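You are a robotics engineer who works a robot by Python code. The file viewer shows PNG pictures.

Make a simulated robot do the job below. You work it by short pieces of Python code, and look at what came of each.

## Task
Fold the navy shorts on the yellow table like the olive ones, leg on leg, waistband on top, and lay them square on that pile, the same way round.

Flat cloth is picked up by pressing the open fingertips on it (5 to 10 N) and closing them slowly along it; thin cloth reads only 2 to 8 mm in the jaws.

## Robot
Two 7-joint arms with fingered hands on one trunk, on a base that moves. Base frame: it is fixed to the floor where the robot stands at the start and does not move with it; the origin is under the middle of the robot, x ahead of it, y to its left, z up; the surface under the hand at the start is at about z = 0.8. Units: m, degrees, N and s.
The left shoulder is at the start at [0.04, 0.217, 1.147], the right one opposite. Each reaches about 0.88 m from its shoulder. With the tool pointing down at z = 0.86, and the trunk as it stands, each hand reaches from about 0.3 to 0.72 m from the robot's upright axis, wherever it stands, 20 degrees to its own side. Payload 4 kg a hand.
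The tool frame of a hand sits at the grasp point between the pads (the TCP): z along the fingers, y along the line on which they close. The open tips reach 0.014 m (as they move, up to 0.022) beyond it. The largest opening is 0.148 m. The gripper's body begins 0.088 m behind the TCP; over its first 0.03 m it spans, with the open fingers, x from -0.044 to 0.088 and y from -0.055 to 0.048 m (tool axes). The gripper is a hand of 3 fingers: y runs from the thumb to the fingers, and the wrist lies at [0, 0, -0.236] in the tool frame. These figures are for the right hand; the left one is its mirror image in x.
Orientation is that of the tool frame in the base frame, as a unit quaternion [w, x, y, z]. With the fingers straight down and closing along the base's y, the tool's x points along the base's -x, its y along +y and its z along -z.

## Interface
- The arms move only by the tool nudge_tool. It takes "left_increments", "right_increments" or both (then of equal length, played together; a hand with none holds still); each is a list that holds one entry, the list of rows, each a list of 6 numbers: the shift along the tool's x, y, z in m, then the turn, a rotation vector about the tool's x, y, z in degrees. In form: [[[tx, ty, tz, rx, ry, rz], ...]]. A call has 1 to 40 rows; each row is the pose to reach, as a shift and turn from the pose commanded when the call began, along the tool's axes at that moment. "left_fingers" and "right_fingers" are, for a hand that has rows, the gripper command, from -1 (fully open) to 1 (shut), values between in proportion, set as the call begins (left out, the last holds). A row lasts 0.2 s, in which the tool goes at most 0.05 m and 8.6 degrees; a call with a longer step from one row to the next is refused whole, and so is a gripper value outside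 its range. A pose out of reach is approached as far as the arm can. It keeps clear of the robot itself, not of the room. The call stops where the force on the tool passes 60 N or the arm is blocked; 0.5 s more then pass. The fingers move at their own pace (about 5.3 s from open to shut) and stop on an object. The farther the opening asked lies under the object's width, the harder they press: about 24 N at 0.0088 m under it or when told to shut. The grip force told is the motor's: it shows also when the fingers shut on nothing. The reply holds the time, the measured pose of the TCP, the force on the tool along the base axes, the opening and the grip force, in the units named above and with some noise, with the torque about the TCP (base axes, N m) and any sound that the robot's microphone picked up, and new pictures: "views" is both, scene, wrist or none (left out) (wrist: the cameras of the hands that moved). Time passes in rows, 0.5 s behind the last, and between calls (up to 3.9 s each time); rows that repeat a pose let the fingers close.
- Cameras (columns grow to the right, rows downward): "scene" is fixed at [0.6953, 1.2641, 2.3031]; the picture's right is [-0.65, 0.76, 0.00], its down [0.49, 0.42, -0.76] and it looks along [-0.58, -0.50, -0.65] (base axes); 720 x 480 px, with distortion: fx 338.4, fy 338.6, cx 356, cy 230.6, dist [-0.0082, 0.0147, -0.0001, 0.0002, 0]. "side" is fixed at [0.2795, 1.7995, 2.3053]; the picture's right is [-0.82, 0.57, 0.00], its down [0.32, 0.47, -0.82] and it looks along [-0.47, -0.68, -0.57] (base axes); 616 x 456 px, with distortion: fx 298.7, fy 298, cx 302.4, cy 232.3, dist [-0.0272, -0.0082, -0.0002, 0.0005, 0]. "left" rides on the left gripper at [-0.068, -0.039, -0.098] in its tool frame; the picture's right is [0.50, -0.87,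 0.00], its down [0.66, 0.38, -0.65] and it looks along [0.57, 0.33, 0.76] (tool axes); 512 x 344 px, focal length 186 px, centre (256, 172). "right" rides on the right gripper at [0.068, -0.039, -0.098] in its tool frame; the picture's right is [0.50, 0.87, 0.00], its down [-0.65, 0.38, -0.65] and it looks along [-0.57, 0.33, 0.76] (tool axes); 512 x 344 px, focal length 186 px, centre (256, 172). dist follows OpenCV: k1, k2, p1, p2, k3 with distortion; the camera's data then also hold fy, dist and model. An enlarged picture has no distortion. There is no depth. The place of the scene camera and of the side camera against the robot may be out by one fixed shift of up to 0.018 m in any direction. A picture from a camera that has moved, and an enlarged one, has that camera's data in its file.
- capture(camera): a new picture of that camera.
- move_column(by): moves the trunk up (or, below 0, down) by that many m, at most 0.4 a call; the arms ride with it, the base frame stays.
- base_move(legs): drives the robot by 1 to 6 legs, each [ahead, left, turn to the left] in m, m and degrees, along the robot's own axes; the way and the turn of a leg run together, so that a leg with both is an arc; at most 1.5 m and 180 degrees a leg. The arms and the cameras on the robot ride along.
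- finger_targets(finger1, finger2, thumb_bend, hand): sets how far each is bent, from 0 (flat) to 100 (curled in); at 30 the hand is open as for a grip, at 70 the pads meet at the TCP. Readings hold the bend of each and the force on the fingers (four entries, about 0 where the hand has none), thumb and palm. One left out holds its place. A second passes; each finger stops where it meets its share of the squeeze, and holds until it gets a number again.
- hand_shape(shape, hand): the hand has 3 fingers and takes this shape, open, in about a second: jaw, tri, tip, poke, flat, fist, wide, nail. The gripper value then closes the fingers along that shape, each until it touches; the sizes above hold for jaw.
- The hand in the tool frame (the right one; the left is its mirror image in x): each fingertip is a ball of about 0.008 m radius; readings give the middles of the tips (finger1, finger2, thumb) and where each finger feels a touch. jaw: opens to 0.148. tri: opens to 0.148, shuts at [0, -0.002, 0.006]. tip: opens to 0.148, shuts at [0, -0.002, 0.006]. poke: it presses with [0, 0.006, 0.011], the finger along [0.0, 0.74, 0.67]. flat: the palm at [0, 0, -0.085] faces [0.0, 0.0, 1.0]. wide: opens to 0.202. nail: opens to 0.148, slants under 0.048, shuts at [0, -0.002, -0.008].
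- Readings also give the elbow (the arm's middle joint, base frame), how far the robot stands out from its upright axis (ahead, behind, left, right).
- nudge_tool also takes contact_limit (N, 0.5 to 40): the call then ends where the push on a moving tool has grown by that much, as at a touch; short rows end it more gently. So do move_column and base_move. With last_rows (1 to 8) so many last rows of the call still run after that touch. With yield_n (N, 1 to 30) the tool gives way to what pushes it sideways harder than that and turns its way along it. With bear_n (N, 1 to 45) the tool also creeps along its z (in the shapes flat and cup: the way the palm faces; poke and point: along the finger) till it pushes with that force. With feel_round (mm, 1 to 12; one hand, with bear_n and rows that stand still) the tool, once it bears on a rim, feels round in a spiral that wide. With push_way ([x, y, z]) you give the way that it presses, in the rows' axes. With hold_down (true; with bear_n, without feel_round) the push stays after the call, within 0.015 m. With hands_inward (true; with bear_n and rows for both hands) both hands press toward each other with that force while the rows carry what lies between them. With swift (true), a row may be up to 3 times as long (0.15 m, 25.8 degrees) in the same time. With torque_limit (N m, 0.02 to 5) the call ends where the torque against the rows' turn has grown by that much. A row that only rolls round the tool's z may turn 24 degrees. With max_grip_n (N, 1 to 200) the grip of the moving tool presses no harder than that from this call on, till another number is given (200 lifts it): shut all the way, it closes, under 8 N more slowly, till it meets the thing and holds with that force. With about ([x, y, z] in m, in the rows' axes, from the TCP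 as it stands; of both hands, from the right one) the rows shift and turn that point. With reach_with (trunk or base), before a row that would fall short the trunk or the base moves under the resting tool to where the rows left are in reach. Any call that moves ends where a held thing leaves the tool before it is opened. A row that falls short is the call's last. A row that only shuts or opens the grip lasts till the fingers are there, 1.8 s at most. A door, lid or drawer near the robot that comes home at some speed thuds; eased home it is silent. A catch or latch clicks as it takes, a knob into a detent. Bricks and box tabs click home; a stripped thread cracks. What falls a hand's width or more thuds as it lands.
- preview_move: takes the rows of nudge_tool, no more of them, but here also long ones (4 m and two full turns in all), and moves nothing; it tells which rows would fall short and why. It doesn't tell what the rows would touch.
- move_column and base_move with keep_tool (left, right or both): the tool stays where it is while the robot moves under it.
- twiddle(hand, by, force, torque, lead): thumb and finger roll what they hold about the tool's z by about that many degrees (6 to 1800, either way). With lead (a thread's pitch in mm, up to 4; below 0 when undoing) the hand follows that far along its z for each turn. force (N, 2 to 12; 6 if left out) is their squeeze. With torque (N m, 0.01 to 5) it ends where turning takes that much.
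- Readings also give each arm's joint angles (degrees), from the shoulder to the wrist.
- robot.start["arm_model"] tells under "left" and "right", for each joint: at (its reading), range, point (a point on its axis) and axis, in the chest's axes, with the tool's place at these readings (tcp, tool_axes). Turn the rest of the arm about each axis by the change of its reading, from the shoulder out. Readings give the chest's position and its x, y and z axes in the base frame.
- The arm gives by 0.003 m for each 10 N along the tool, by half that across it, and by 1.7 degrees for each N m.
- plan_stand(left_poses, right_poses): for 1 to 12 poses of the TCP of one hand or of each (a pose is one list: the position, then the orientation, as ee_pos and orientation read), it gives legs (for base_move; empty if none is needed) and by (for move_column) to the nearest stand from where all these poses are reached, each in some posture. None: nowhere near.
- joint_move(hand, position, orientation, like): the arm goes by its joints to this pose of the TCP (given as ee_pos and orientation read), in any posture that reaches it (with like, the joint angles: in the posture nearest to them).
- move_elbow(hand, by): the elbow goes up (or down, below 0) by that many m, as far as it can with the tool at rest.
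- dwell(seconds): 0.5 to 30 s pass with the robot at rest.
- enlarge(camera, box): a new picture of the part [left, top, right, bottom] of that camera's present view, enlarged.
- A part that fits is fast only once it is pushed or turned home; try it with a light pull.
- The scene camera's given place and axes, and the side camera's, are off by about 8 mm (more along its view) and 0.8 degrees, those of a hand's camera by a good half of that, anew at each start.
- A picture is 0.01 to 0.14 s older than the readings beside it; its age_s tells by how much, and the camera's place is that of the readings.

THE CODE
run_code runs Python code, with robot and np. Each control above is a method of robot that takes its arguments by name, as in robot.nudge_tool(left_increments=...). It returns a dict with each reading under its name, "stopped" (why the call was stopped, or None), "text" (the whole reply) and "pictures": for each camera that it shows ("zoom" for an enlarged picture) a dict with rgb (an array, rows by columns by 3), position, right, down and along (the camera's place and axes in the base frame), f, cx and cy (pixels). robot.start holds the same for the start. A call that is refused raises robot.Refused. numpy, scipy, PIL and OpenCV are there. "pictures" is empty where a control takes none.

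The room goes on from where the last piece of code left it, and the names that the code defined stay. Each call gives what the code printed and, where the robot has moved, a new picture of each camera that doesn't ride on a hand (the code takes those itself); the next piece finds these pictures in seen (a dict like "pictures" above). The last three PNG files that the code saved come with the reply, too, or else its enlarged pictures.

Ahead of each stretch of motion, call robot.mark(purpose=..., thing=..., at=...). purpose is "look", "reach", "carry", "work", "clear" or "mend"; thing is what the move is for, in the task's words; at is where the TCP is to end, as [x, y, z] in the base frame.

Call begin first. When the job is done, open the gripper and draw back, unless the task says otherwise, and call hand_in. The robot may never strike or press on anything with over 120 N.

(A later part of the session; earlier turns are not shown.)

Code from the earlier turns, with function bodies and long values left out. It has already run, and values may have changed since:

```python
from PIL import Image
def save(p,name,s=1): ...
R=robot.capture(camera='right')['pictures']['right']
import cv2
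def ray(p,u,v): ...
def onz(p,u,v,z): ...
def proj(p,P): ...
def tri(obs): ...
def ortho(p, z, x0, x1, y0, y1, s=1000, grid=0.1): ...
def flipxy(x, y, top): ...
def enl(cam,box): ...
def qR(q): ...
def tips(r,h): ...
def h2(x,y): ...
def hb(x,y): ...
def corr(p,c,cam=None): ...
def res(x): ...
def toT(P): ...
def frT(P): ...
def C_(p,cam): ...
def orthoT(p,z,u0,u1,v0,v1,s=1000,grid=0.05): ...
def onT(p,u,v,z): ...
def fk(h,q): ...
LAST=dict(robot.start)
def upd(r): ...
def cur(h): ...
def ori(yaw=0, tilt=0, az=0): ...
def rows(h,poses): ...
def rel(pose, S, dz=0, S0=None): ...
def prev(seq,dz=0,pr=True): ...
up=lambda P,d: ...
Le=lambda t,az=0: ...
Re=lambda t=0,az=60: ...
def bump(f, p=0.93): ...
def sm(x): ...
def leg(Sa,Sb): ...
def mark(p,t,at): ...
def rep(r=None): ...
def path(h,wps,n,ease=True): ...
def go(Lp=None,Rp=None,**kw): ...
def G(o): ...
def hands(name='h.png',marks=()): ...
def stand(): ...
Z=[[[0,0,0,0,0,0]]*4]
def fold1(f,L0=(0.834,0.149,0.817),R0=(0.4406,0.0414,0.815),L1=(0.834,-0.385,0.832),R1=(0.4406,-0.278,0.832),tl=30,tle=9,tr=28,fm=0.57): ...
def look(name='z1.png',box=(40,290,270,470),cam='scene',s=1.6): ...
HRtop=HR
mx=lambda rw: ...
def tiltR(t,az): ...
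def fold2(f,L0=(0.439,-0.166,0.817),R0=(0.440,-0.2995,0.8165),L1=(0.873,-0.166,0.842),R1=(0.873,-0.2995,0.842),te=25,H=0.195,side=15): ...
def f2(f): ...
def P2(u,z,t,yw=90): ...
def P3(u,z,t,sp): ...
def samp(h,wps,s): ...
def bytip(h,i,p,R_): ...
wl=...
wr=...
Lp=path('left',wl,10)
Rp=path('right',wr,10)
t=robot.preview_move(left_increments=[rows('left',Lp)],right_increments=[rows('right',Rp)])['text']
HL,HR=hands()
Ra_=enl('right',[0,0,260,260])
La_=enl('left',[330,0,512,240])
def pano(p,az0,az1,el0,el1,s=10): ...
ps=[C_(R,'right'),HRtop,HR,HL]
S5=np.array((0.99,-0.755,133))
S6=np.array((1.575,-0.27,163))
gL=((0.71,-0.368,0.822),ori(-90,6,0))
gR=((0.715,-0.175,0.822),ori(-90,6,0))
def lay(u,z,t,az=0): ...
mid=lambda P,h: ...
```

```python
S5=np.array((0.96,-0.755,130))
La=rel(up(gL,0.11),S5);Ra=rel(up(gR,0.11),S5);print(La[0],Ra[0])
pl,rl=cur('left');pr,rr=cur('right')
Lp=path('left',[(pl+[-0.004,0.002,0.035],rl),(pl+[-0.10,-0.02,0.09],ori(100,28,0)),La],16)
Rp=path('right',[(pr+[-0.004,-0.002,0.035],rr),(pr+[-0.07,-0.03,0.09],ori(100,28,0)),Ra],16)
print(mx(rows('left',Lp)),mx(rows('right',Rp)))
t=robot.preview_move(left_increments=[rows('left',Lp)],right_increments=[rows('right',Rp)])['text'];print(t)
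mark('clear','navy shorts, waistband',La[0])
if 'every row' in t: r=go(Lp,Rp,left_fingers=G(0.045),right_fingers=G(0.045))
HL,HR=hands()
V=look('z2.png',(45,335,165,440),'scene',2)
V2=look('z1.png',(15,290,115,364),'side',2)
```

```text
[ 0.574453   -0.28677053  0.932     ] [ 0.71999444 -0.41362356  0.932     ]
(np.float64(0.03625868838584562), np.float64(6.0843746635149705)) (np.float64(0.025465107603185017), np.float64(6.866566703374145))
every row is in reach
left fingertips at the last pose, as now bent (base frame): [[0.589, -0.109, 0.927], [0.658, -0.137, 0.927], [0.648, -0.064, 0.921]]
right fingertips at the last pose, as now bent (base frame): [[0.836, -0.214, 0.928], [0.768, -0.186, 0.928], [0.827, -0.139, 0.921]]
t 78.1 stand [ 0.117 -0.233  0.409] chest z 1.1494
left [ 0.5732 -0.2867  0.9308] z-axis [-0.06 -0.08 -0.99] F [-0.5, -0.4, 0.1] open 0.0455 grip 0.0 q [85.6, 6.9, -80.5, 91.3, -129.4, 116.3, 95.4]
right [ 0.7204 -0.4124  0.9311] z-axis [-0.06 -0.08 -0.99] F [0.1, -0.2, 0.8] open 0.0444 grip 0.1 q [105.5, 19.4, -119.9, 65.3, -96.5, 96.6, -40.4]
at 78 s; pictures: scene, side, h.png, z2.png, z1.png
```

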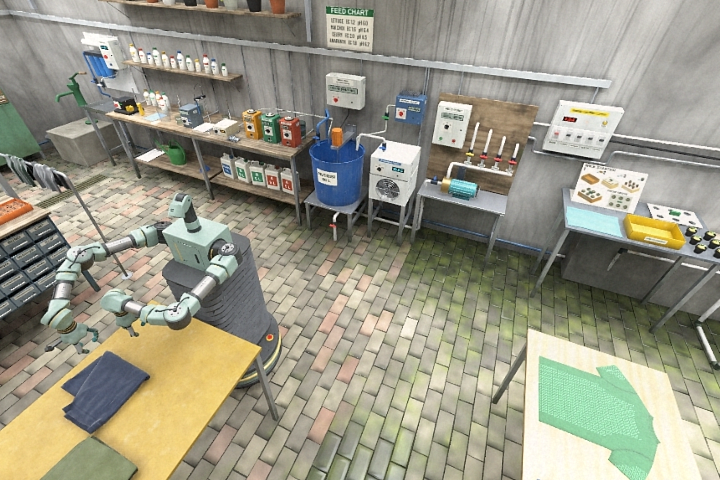

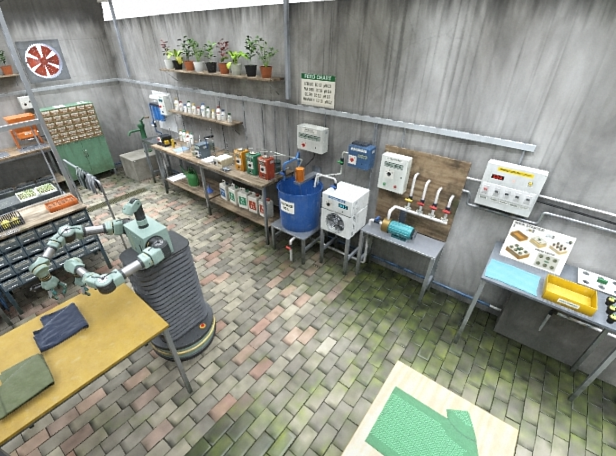

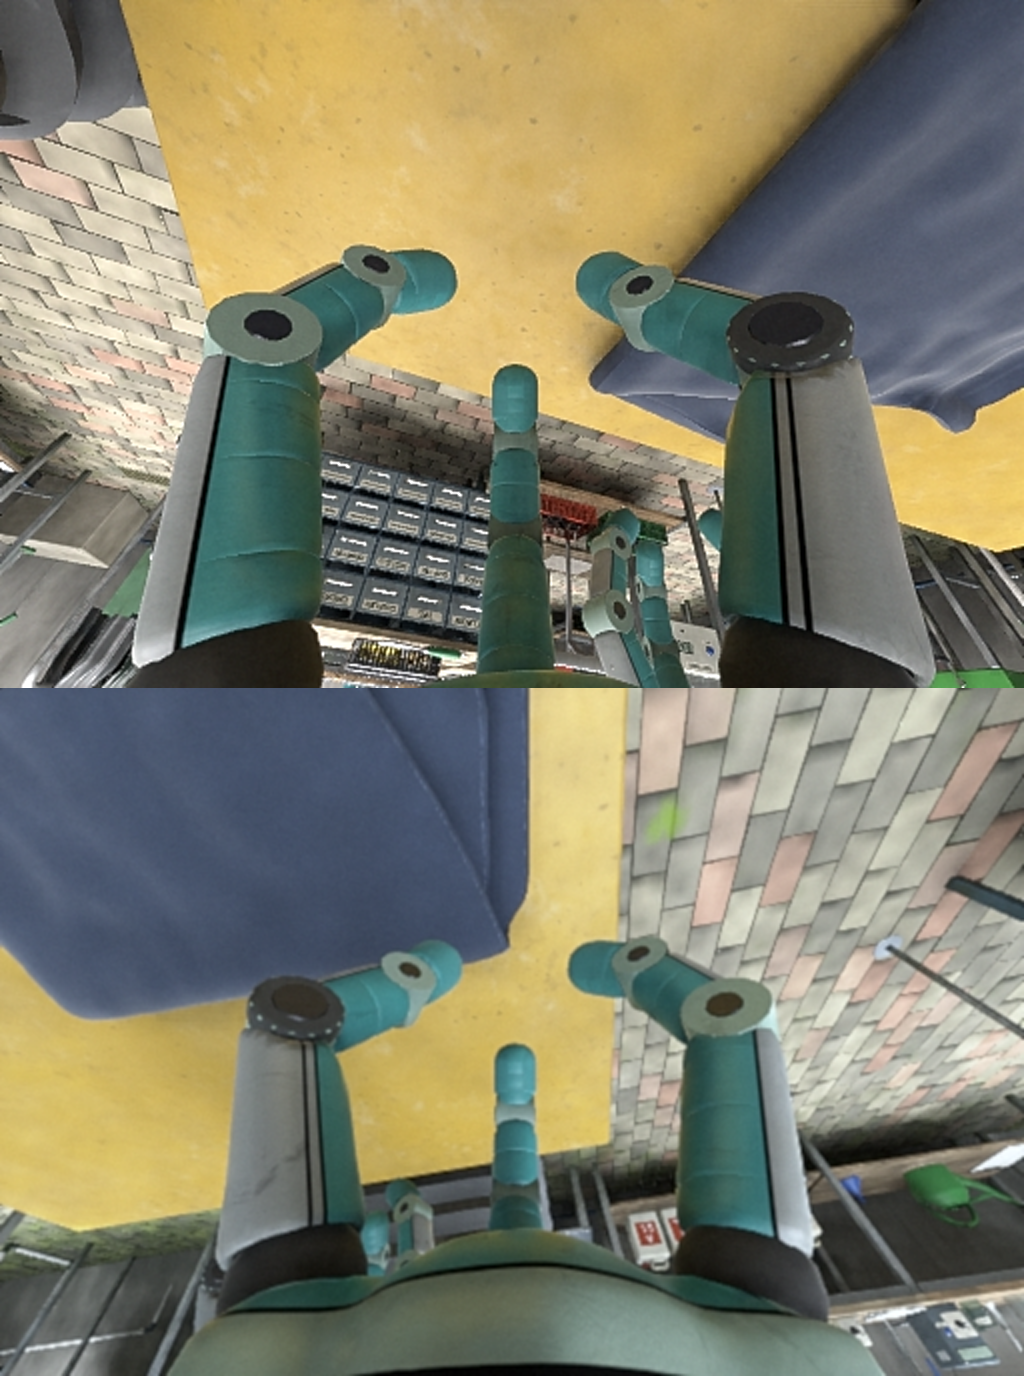

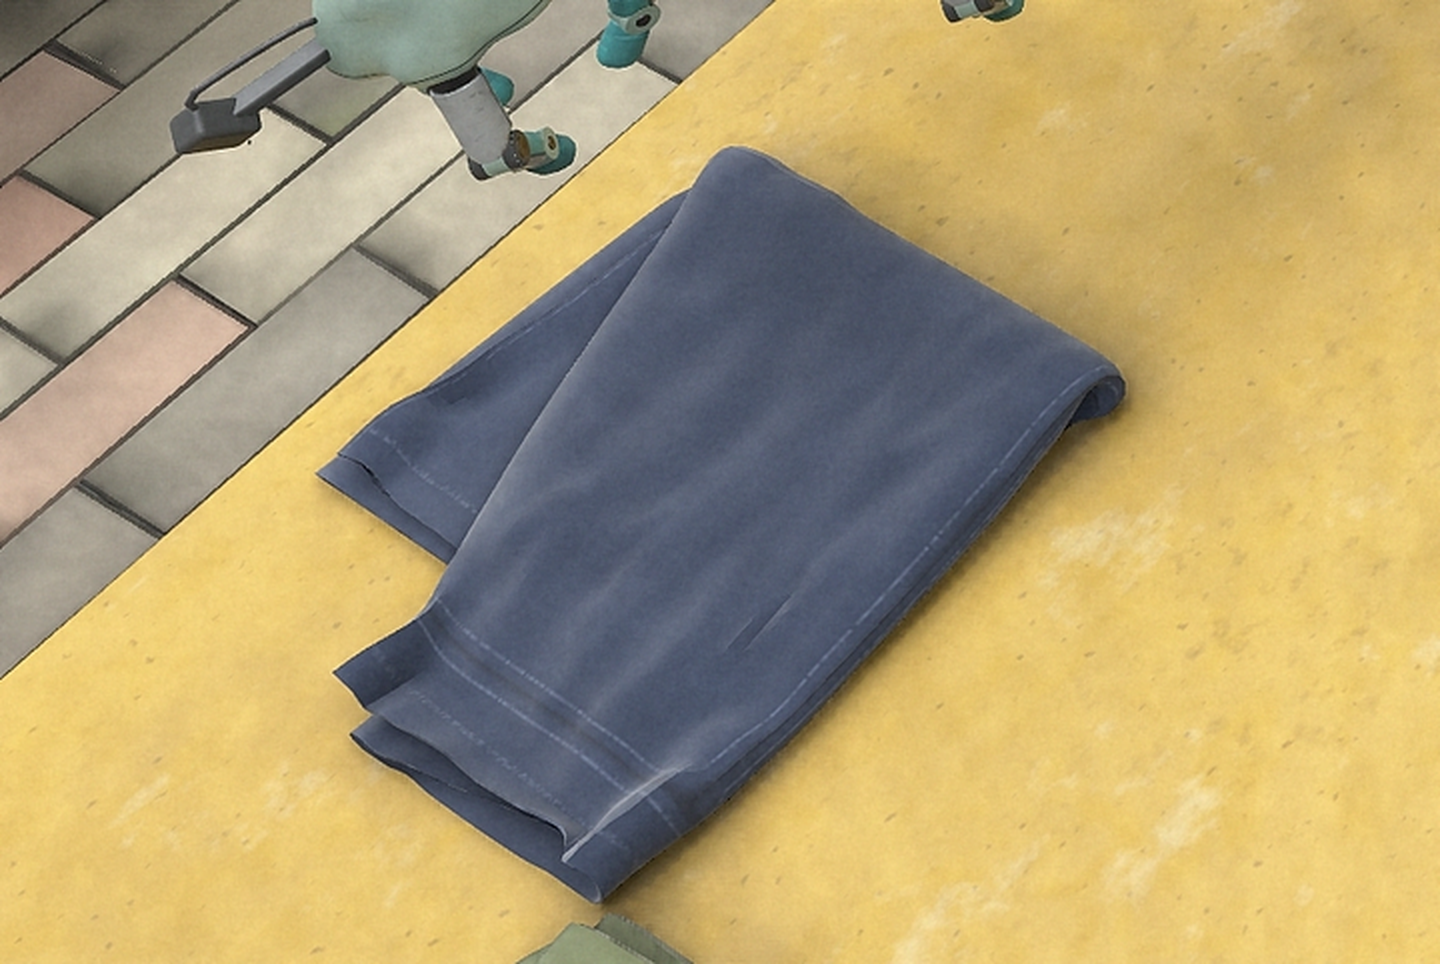

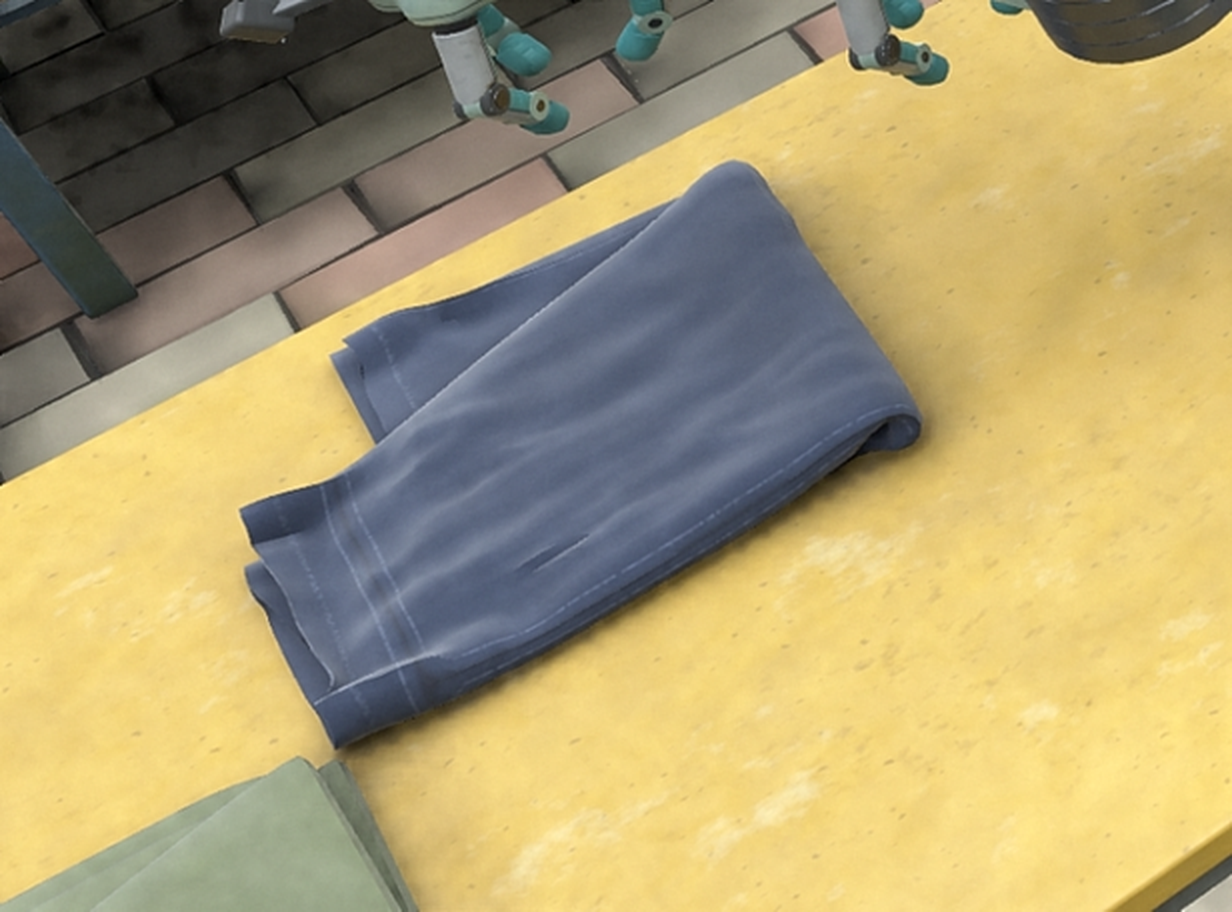

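```python
Image.fromarray(np.hstack([orthoT(V,0.82,0.62,0.98,-0.5,-0.08,s=2000,grid=0.02),orthoT(HR,0.82,0.62,0.98,-0.5,-0.08,s=2000,grid=0.02)])).save('o.png')
VB0=V
LEGS=[(0.369,0.397,-0.465,-0.435),(0.369,0.397,0.199,0.229),(1.276,1.305,-0.465,-0.435),(1.276,1.305,0.199,0.229)]
def drect(P,r):
    P=np.atleast_2d(P);return np.hypot(np.maximum(0,np.maximum(r[0]-P[:,0],P[:,0]-r[1])),np.maximum(0,np.maximum(r[2]-P[:,1],P[:,1]-r[3])))
def simlegs(S,ls,n=30):
    out=[];S=np.array(S,float)
    for a,b,d in ls:
        for i in range(n):
            h=np.radians(S[2]+d/n/2);S=S+[(a*np.cos(h)-b*np.sin(h))/n,(a*np.sin(h)+b*np.cos(h))/n,d/n];out.append(S)
    return np.array(out)
def clear(S):
    c,s=np.cos(np.radians(S[2])),np.sin(np.radians(S[2]))
    pts=np.array([(x,y) for x in np.linspace(-0.15,0.15,13) for y in np.linspace(-0.08,0.08,9)])@np.array([[c,s],[-s,c]])+S[:2]
    return min(drect(S[:2],l)[0] for l in LEGS)-0.28, drect(pts,(0.359,1.314,-0.483,0.238)).min()-0.075
def route(W):
    W=[stand()]+[np.array(w,float) for w in W];ls=[leg(a,b) for a,b in zip(W[:-1],W[1:])]
    T=simlegs(W[0],ls);cl=np.array([clear(s) for s in T]).reshape(len(ls),-1,2)
    print(np.round(ls,3),'\nclear leg/top',cl.min(1).round(3).tolist(),'end',T[-1].round(3));return ls,T
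ls,T=route([(0.02,-0.55,25),(0.40,-0.85,90),S5])
ls,T=route([(0.30,-0.86,100),S5])
ls,T=route([(0.12,-0.75,55),S5])
ls,T=route([(0.20,-0.82,75),S5])
```

```text
[[-1.6500e-01 -2.9000e-01  2.4591e+01]
 [-5.2000e-02 -5.0900e-01  6.5000e+01]
 [-1.0400e-01 -5.7000e-01  4.0000e+01]] 
clear leg/top [[0.036, 0.021], [0.071, 0.105], [0.109, 0.031]] end [  0.96   -0.755 130.   ]
[[-0.414 -0.617 99.591]
 [-0.186 -0.65  30.   ]] 
clear leg/top [[0.038, 0.026], [0.12, 0.031]] end [  0.96   -0.755 130.   ]
[[-2.4600e-01 -4.7700e-01  5.4591e+01]
 [-4.5000e-02 -9.0200e-01  7.5000e+01]] 
clear leg/top [[0.028, 0.022], [0.097, 0.031]] end [  0.96   -0.755 130.   ]
[[-0.315 -0.554 74.591]
 [-0.105 -0.786 55.   ]] 
clear leg/top [[0.031, 0.024], [0.112, 0.031]] end [  0.96   -0.755 130.   ]
at 78 s; pictures: o.png
```

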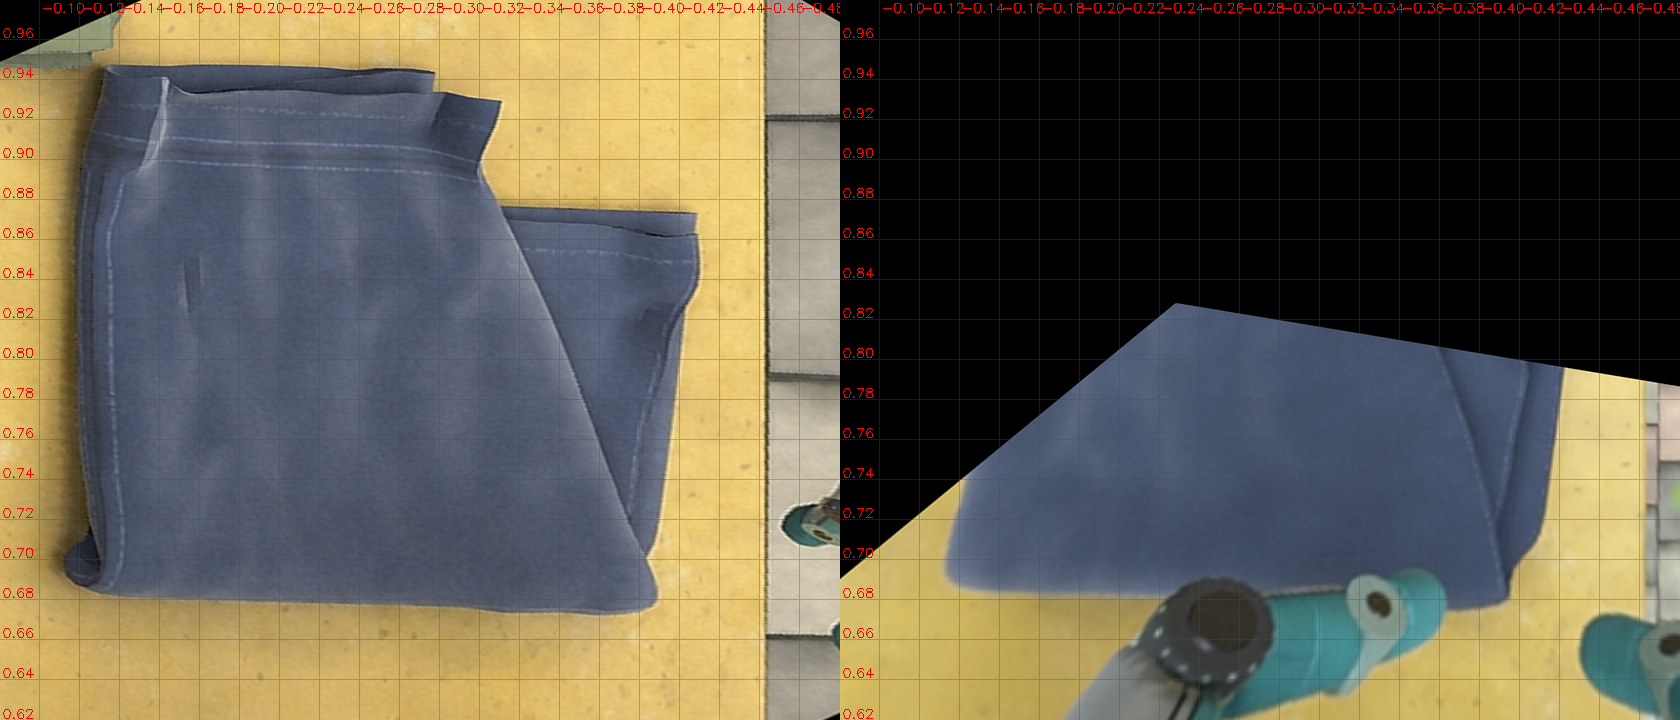

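```python
S5=np.array((0.96,-0.768,130))
ls,T=route([(0.30,-0.86,100),S5])
mark('reach','folded navy shorts, at the fold',(0.715,-0.19,0.93))
r=robot.base_move(legs=ls);rep(r);print(clear(stand()))
HL,HR=hands()
```

```text
[[-0.414 -0.617 99.591]
 [-0.198 -0.644 30.   ]] 
clear leg/top [[0.038, 0.026], [0.12, 0.044]] end [  0.96   -0.768 130.   ]
t 86.2 stand [  0.961  -0.762 129.084] chest z 1.1494
left [ 0.7171 -0.3725  0.9305] z-axis [ 0.11  0.   -0.99] F [1.4, -0.8, -0.2] open 0.0455 grip 0.2 q [85.6, 7.0, -80.5, 91.3, -129.3, 116.3, 95.3]
right [ 0.7232 -0.179   0.9314] z-axis [ 0.11  0.   -0.99] F [-0.1, -0.1, 0.3] open 0.0444 grip 0.1 q [105.5, 19.4, -119.8, 65.3, -96.5, 96.6, -40.3]
(np.float64(0.15322127387965517), np.float64(0.03733224216852167))
at 86 s; pictures: scene, side, h.png
```

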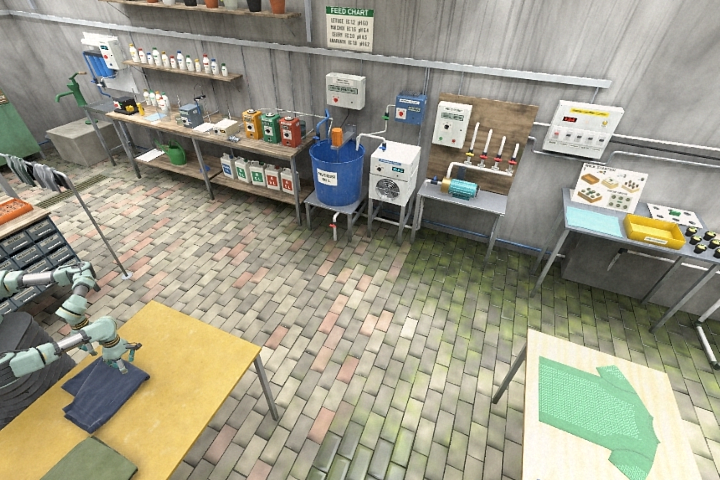

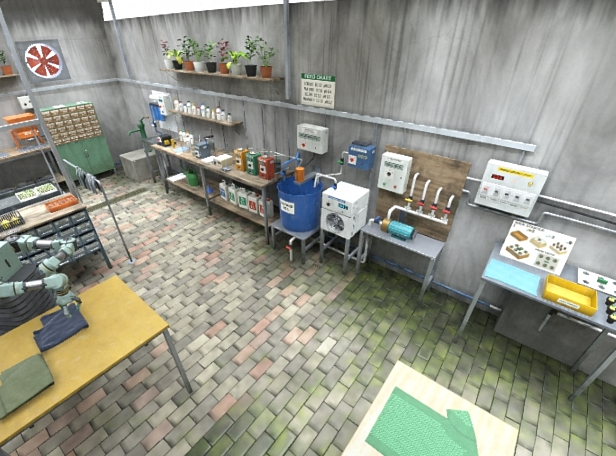

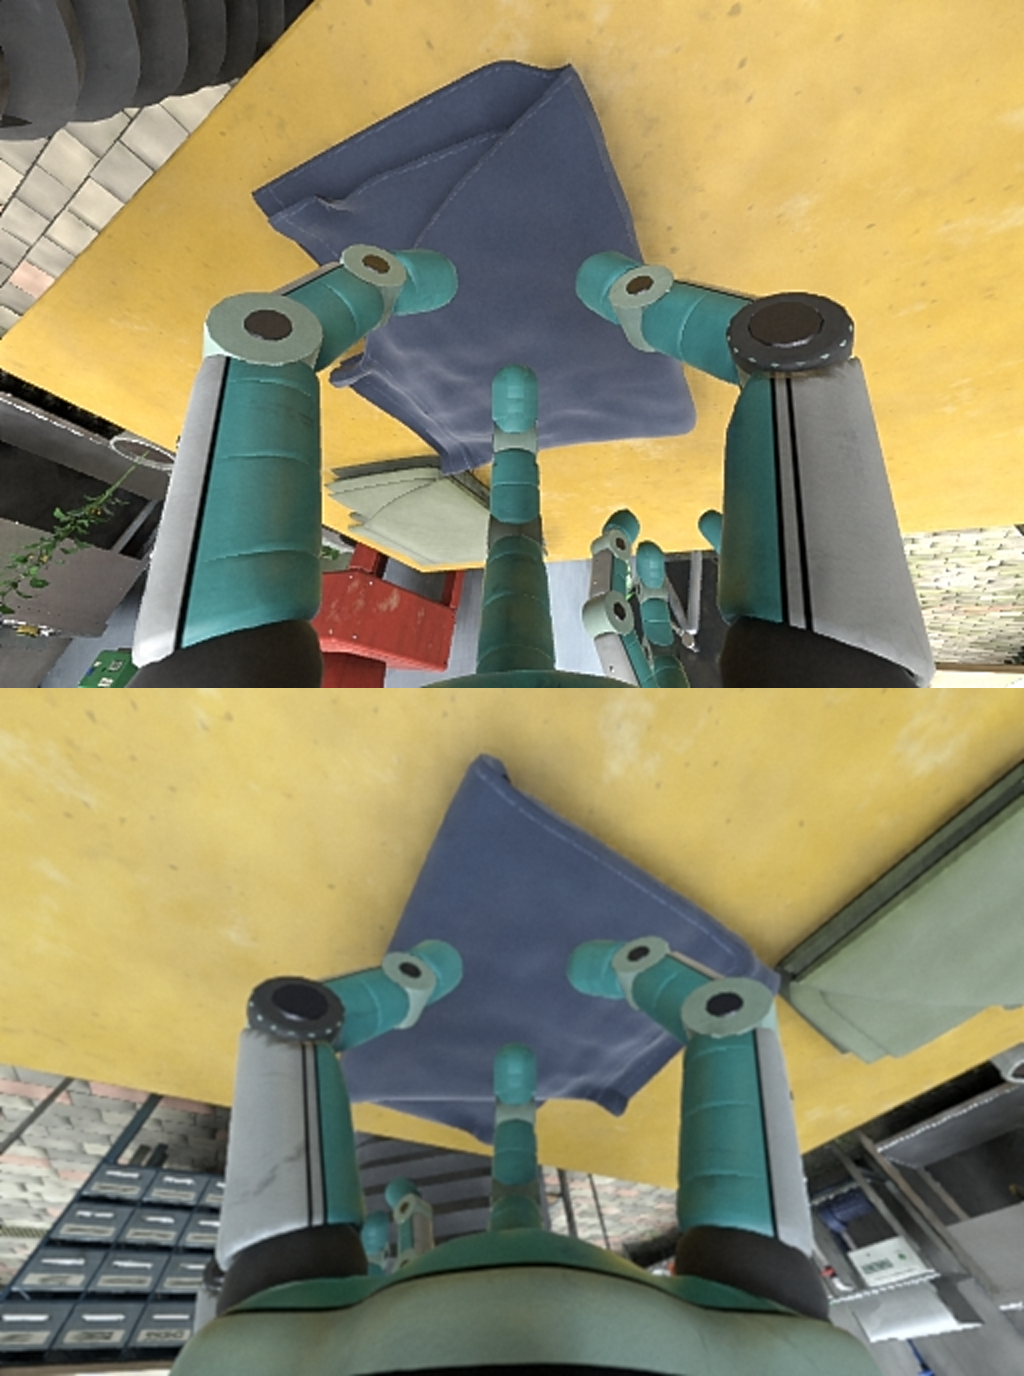

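```python
Image.fromarray(np.hstack([orthoT(HL,0.815,0.62,0.98,-0.5,-0.08,s=2000,grid=0.02),orthoT(HR,0.815,0.62,0.98,-0.5,-0.08,s=2000,grid=0.02)])).save('o.png')
Lz=enl('left',[0,170,260,344]);Rz=enl('right',[300,190,512,344])
Image.fromarray(np.vstack([pano(Lz,70,-50,-35,15,s=11),pano(Rz,70,-50,-35,15,s=11)])).save('o2.png')
print(toT(Lz['position']),toT(Rz['position']))
```

```text
[ 0.66603073 -0.43962543  1.0237    ] [ 0.67437923 -0.11097251  1.0248    ]
at 86 s; pictures: o.png, o2.png
```

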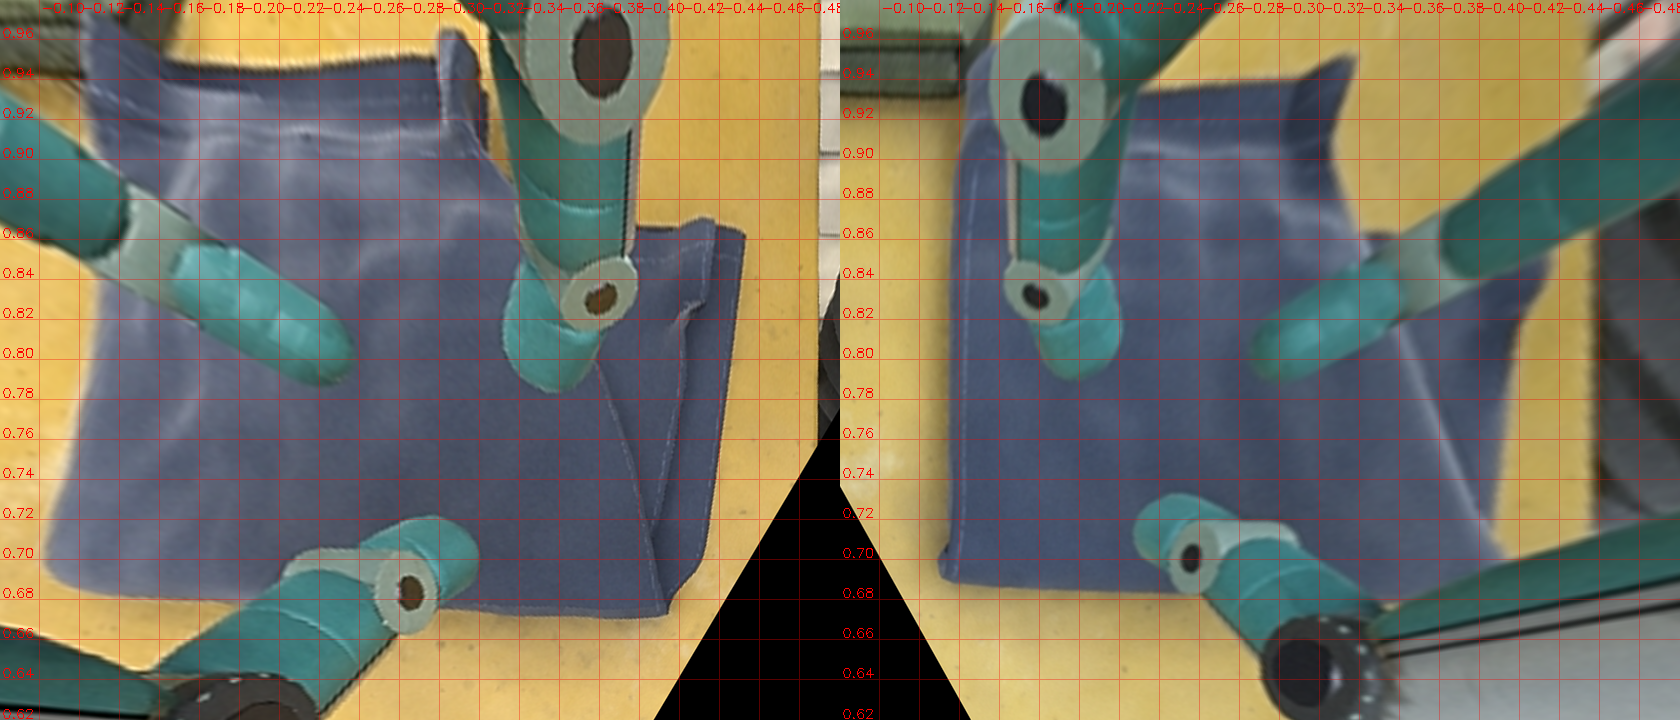

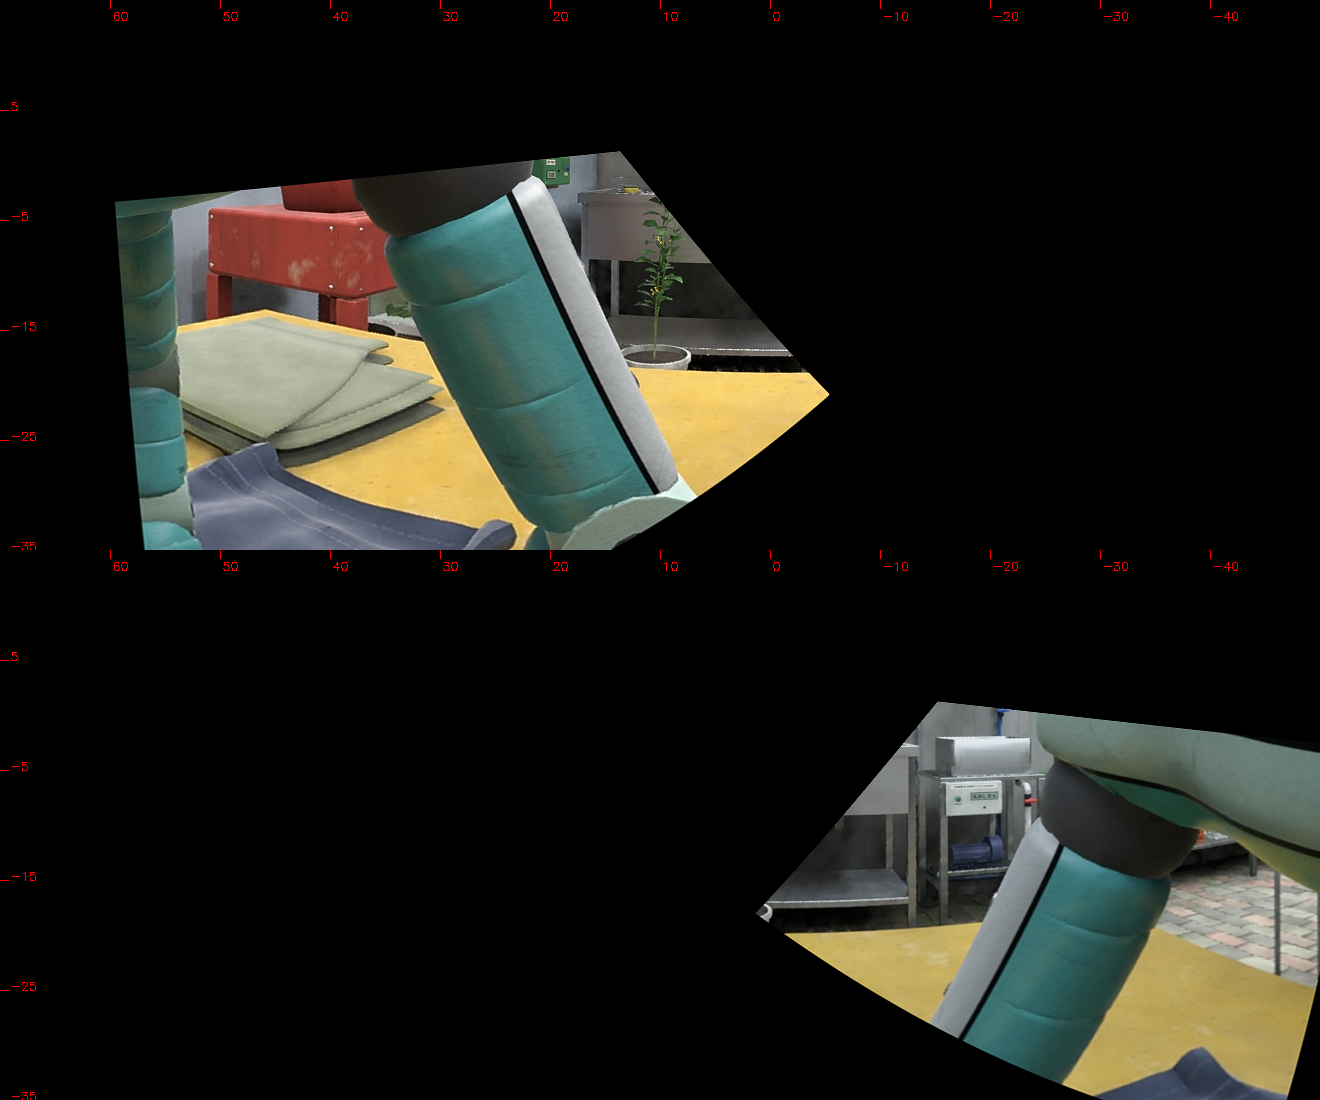

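```python
mark('reach','folded navy shorts, at the fold',(0.724,-0.16,0.825))
for h in('left','right'):
    r=upd(robot.finger_targets(finger1=66,finger2=66,thumb_bend=44,hand=h));print(h,r['t'],r[h+'_bend'],r[h+'_fingertips'],r[h+'_opening'],r['stopped'])
```

```text
left 87.1 [65.0, 65.0, 45.0] [[-0.0138, 0.0086, 0.0054], [0.0142, 0.0086, 0.0056], [-0.0002, -0.0558, 0.0057]] 0.05 None
right 88.0 [65.0, 66.0, 45.0] [[0.0151, 0.0086, 0.0066], [-0.014, 0.0074, 0.0067], [0.0001, -0.0557, 0.0058]] 0.0508 None
at 88 s; pictures: scene, side
```

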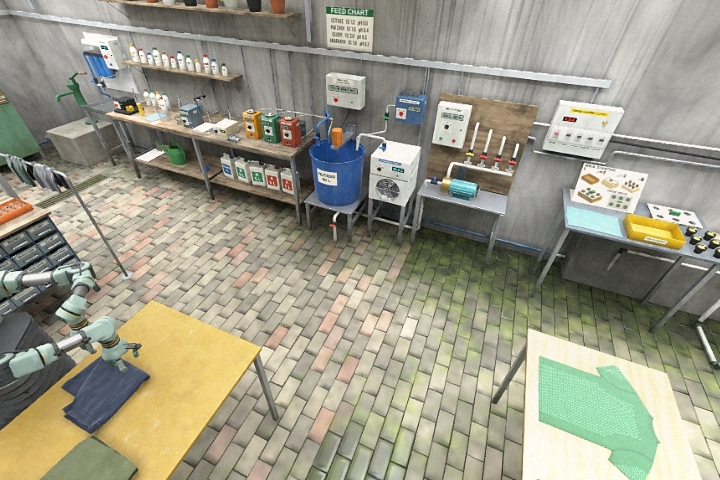

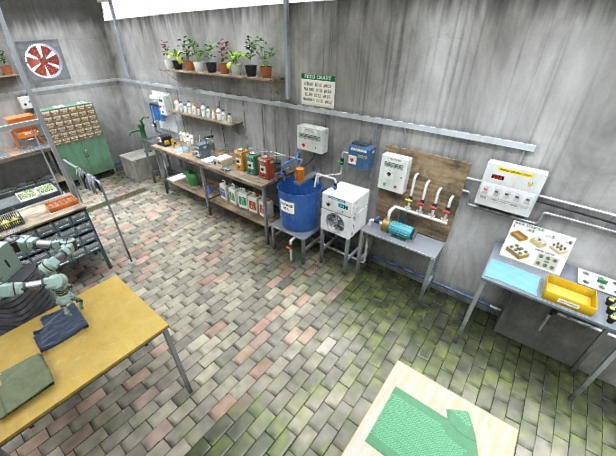

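```python
Lp=path('left',[((0.715,-0.354,0.87),ori(-92.7,6.5,-3)),((0.715,-0.354,0.828),ori(-92.7,6.5,-3))],8)
Rp=path('right',[((0.724,-0.162,0.87),ori(-92.7,6.5,-3)),((0.724,-0.162,0.828),ori(-92.7,6.5,-3))],8)
t=robot.preview_move(left_increments=[rows('left',Lp)],right_increments=[rows('right',Rp)])['text'];print(t)
if 'every row' in t:
    r=go(Lp,Rp)
    r=robot.nudge_tool(left_increments=Z,right_increments=Z,bear_n=8);rep(r)
    for h in('left','right'):print(toT(r[h+'_wrist_torque']).round(3),r[h+'_bend'])
print(np.round([toT(t_) for h in('left','right') for t_ in tips(LAST,h)],4))
HL,HR=hands()
V=look('z2.png',(70,335,170,410),'scene',2)
```

```text
every row is in reach
left fingertips at the last pose, as now bent (base frame): [[0.8, -0.136, 0.823], [0.793, -0.11, 0.823], [0.735, -0.139, 0.816]]
right fingertips at the last pose, as now bent (base frame): [[0.744, 0.077, 0.823], [0.751, 0.05, 0.823], [0.686, 0.047, 0.816]]
t 90.1 stand [  0.962  -0.761 129.077] chest z 1.1494
left [ 0.715  -0.3542  0.8278] z-axis [ 0.11 -0.01 -0.99] F [0.1, 0.1, 1.0] open 0.0497 grip 0.1 q [76.0, 5.1, -85.2, 83.4, -133.2, 106.6, 91.9]
right [ 0.7236 -0.1621  0.828 ] z-axis [ 0.11 -0.01 -0.99] F [-0.3, 0.0, 1.1] open 0.0508 grip 0.1 q [93.8, 17.2, -119.9, 56.5, -97.8, 88.8, -39.2]
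t 91.3 stand [  0.962  -0.762 129.081] chest z 1.1495
left [ 0.7156 -0.3543  0.8232] z-axis [ 0.11 -0.   -0.99] F [-0.4, -0.2, 4.2] open 0.0493 grip 0.0 q [75.5, 5.0, -85.4, 83.0, -133.4, 106.1, 91.9]
right [ 0.7241 -0.1627  0.8221] z-axis [ 0.11 -0.01 -0.99] F [-0.3, 0.0, 4.0] open 0.0504 grip 0.1 q [93.1, 17.1, -119.9, 56.2, -97.9, 88.2, -39.0]
[0.008 0.06  0.02 ] [67.0, 66.0, 45.0]
[-0.039  0.044 -0.01 ] [66.0, 66.0, 45.0]
[[ 0.7229 -0.368   0.8182]
 [ 0.7238 -0.342   0.8182]
 [ 0.6608 -0.352   0.8113]
 [ 0.7341 -0.148   0.8165]
 [ 0.7319 -0.1758  0.8168]
 [ 0.6695 -0.1601  0.8101]]
at 91 s; pictures: scene, side, h.png, z2.png
```

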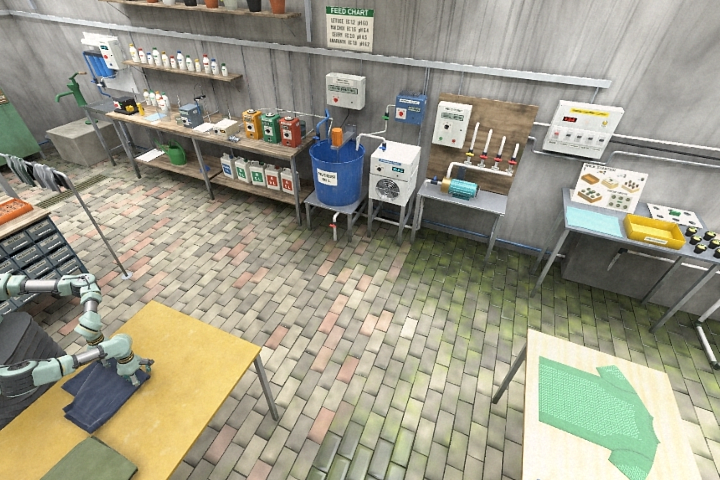

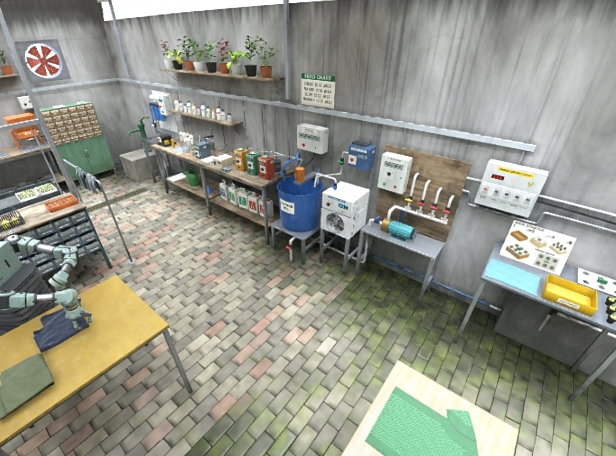

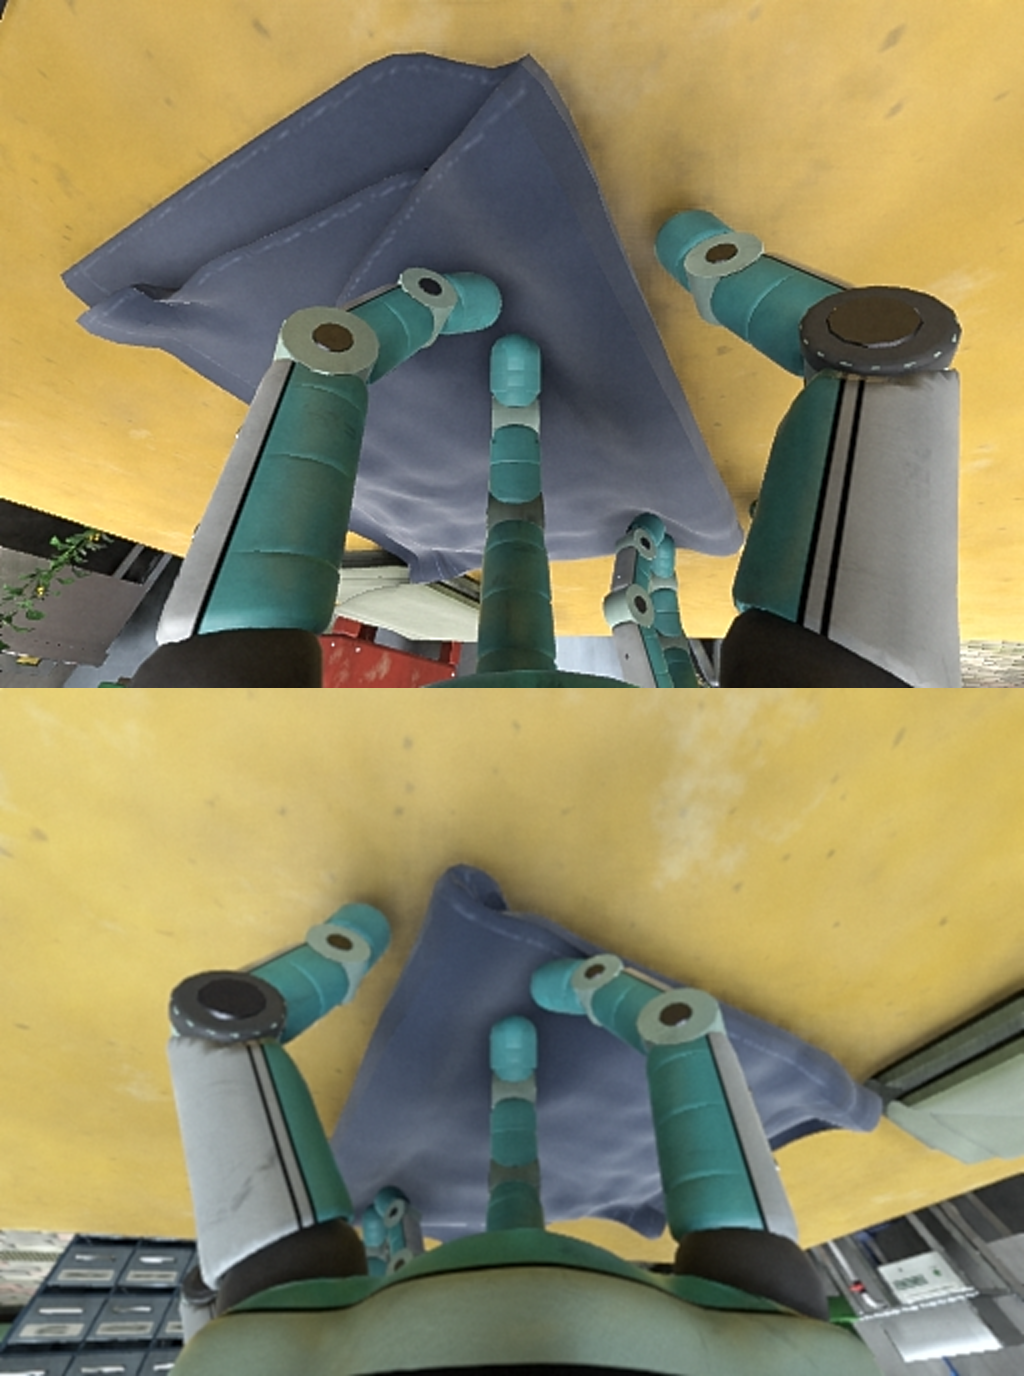

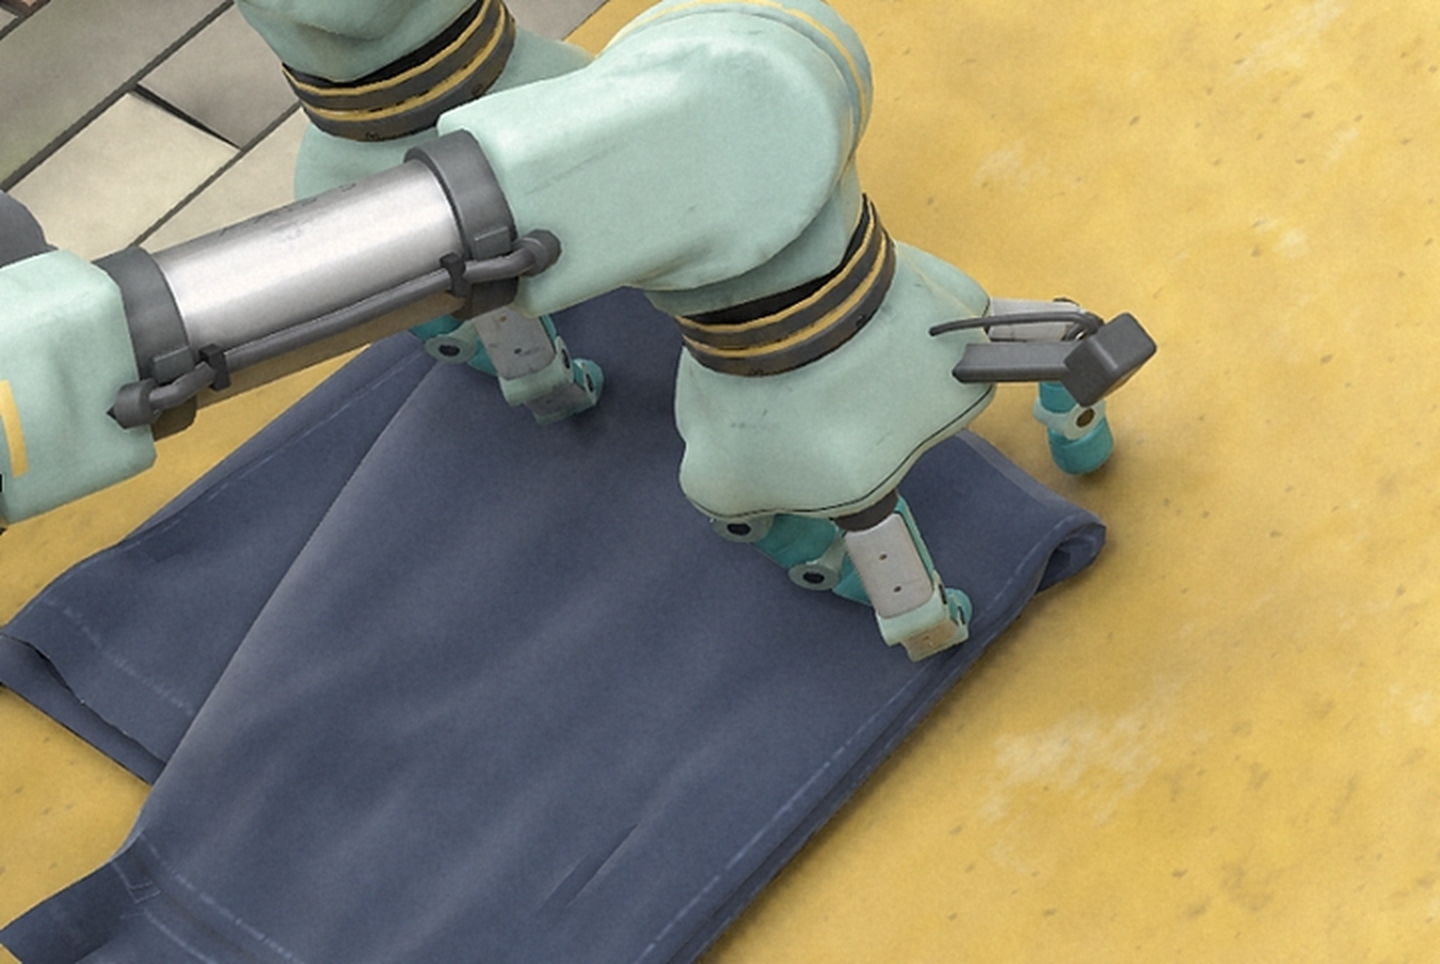

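```python
mark('work','folded navy shorts, at the fold',(0.724,-0.162,0.821))
pl,rl=cur('left');pr,rr=cur('right')
Lp=[];Rp=[]
for i in range(17):
    k=min(1,(i+1)/5)
    Lp.append((pl+[0,0,-0.002*min(1,(i+1)/2)],tiltR(2*k,0)*rl));Rp.append((pr+[0,0,-0.0015*min(1,(i+1)/2)],tiltR(1.5*k,0)*rr))
r=go(Lp,Rp,left_fingers=1,right_fingers=1,bear_n=8)
for h in('left','right'):print(r[h+'_fingertips'],r[h+'_bend'])
HL,HR=hands()
V=look('z2.png',(70,335,170,410),'scene',2)
```

```text
t 95.1 stand [  0.963  -0.763 129.077] chest z 1.1495
left [ 0.7156 -0.3544  0.8214] z-axis [ 0.15 -0.01 -0.99] F [0.2, 1.3, 7.7] open 0.0196 grip 24.4 q [74.8, 5.4, -84.5, 82.1, -132.1, 105.3, 90.4]
right [ 0.7241 -0.1627  0.8213] z-axis [ 0.13 -0.01 -0.99] F [-0.6, 0.2, 7.4] open 0.0178 grip 24.1 q [92.7, 15.7, -120.6, 53.8, -97.7, 89.8, -40.7]
[[-0.0044, 0.0012, 0.0027], [0.006, 0.0009, 0.0026], [-0.0002, -0.0191, 0.0034]] [72.0, 72.0, 62.0]
[[0.0034, -0.0002, 0.0048], [-0.0075, 0.0007, 0.0042], [-0.0001, -0.0209, 0.0039]] [72.0, 71.0, 61.0]
at 95 s; pictures: scene, side, h.png, z2.png
```

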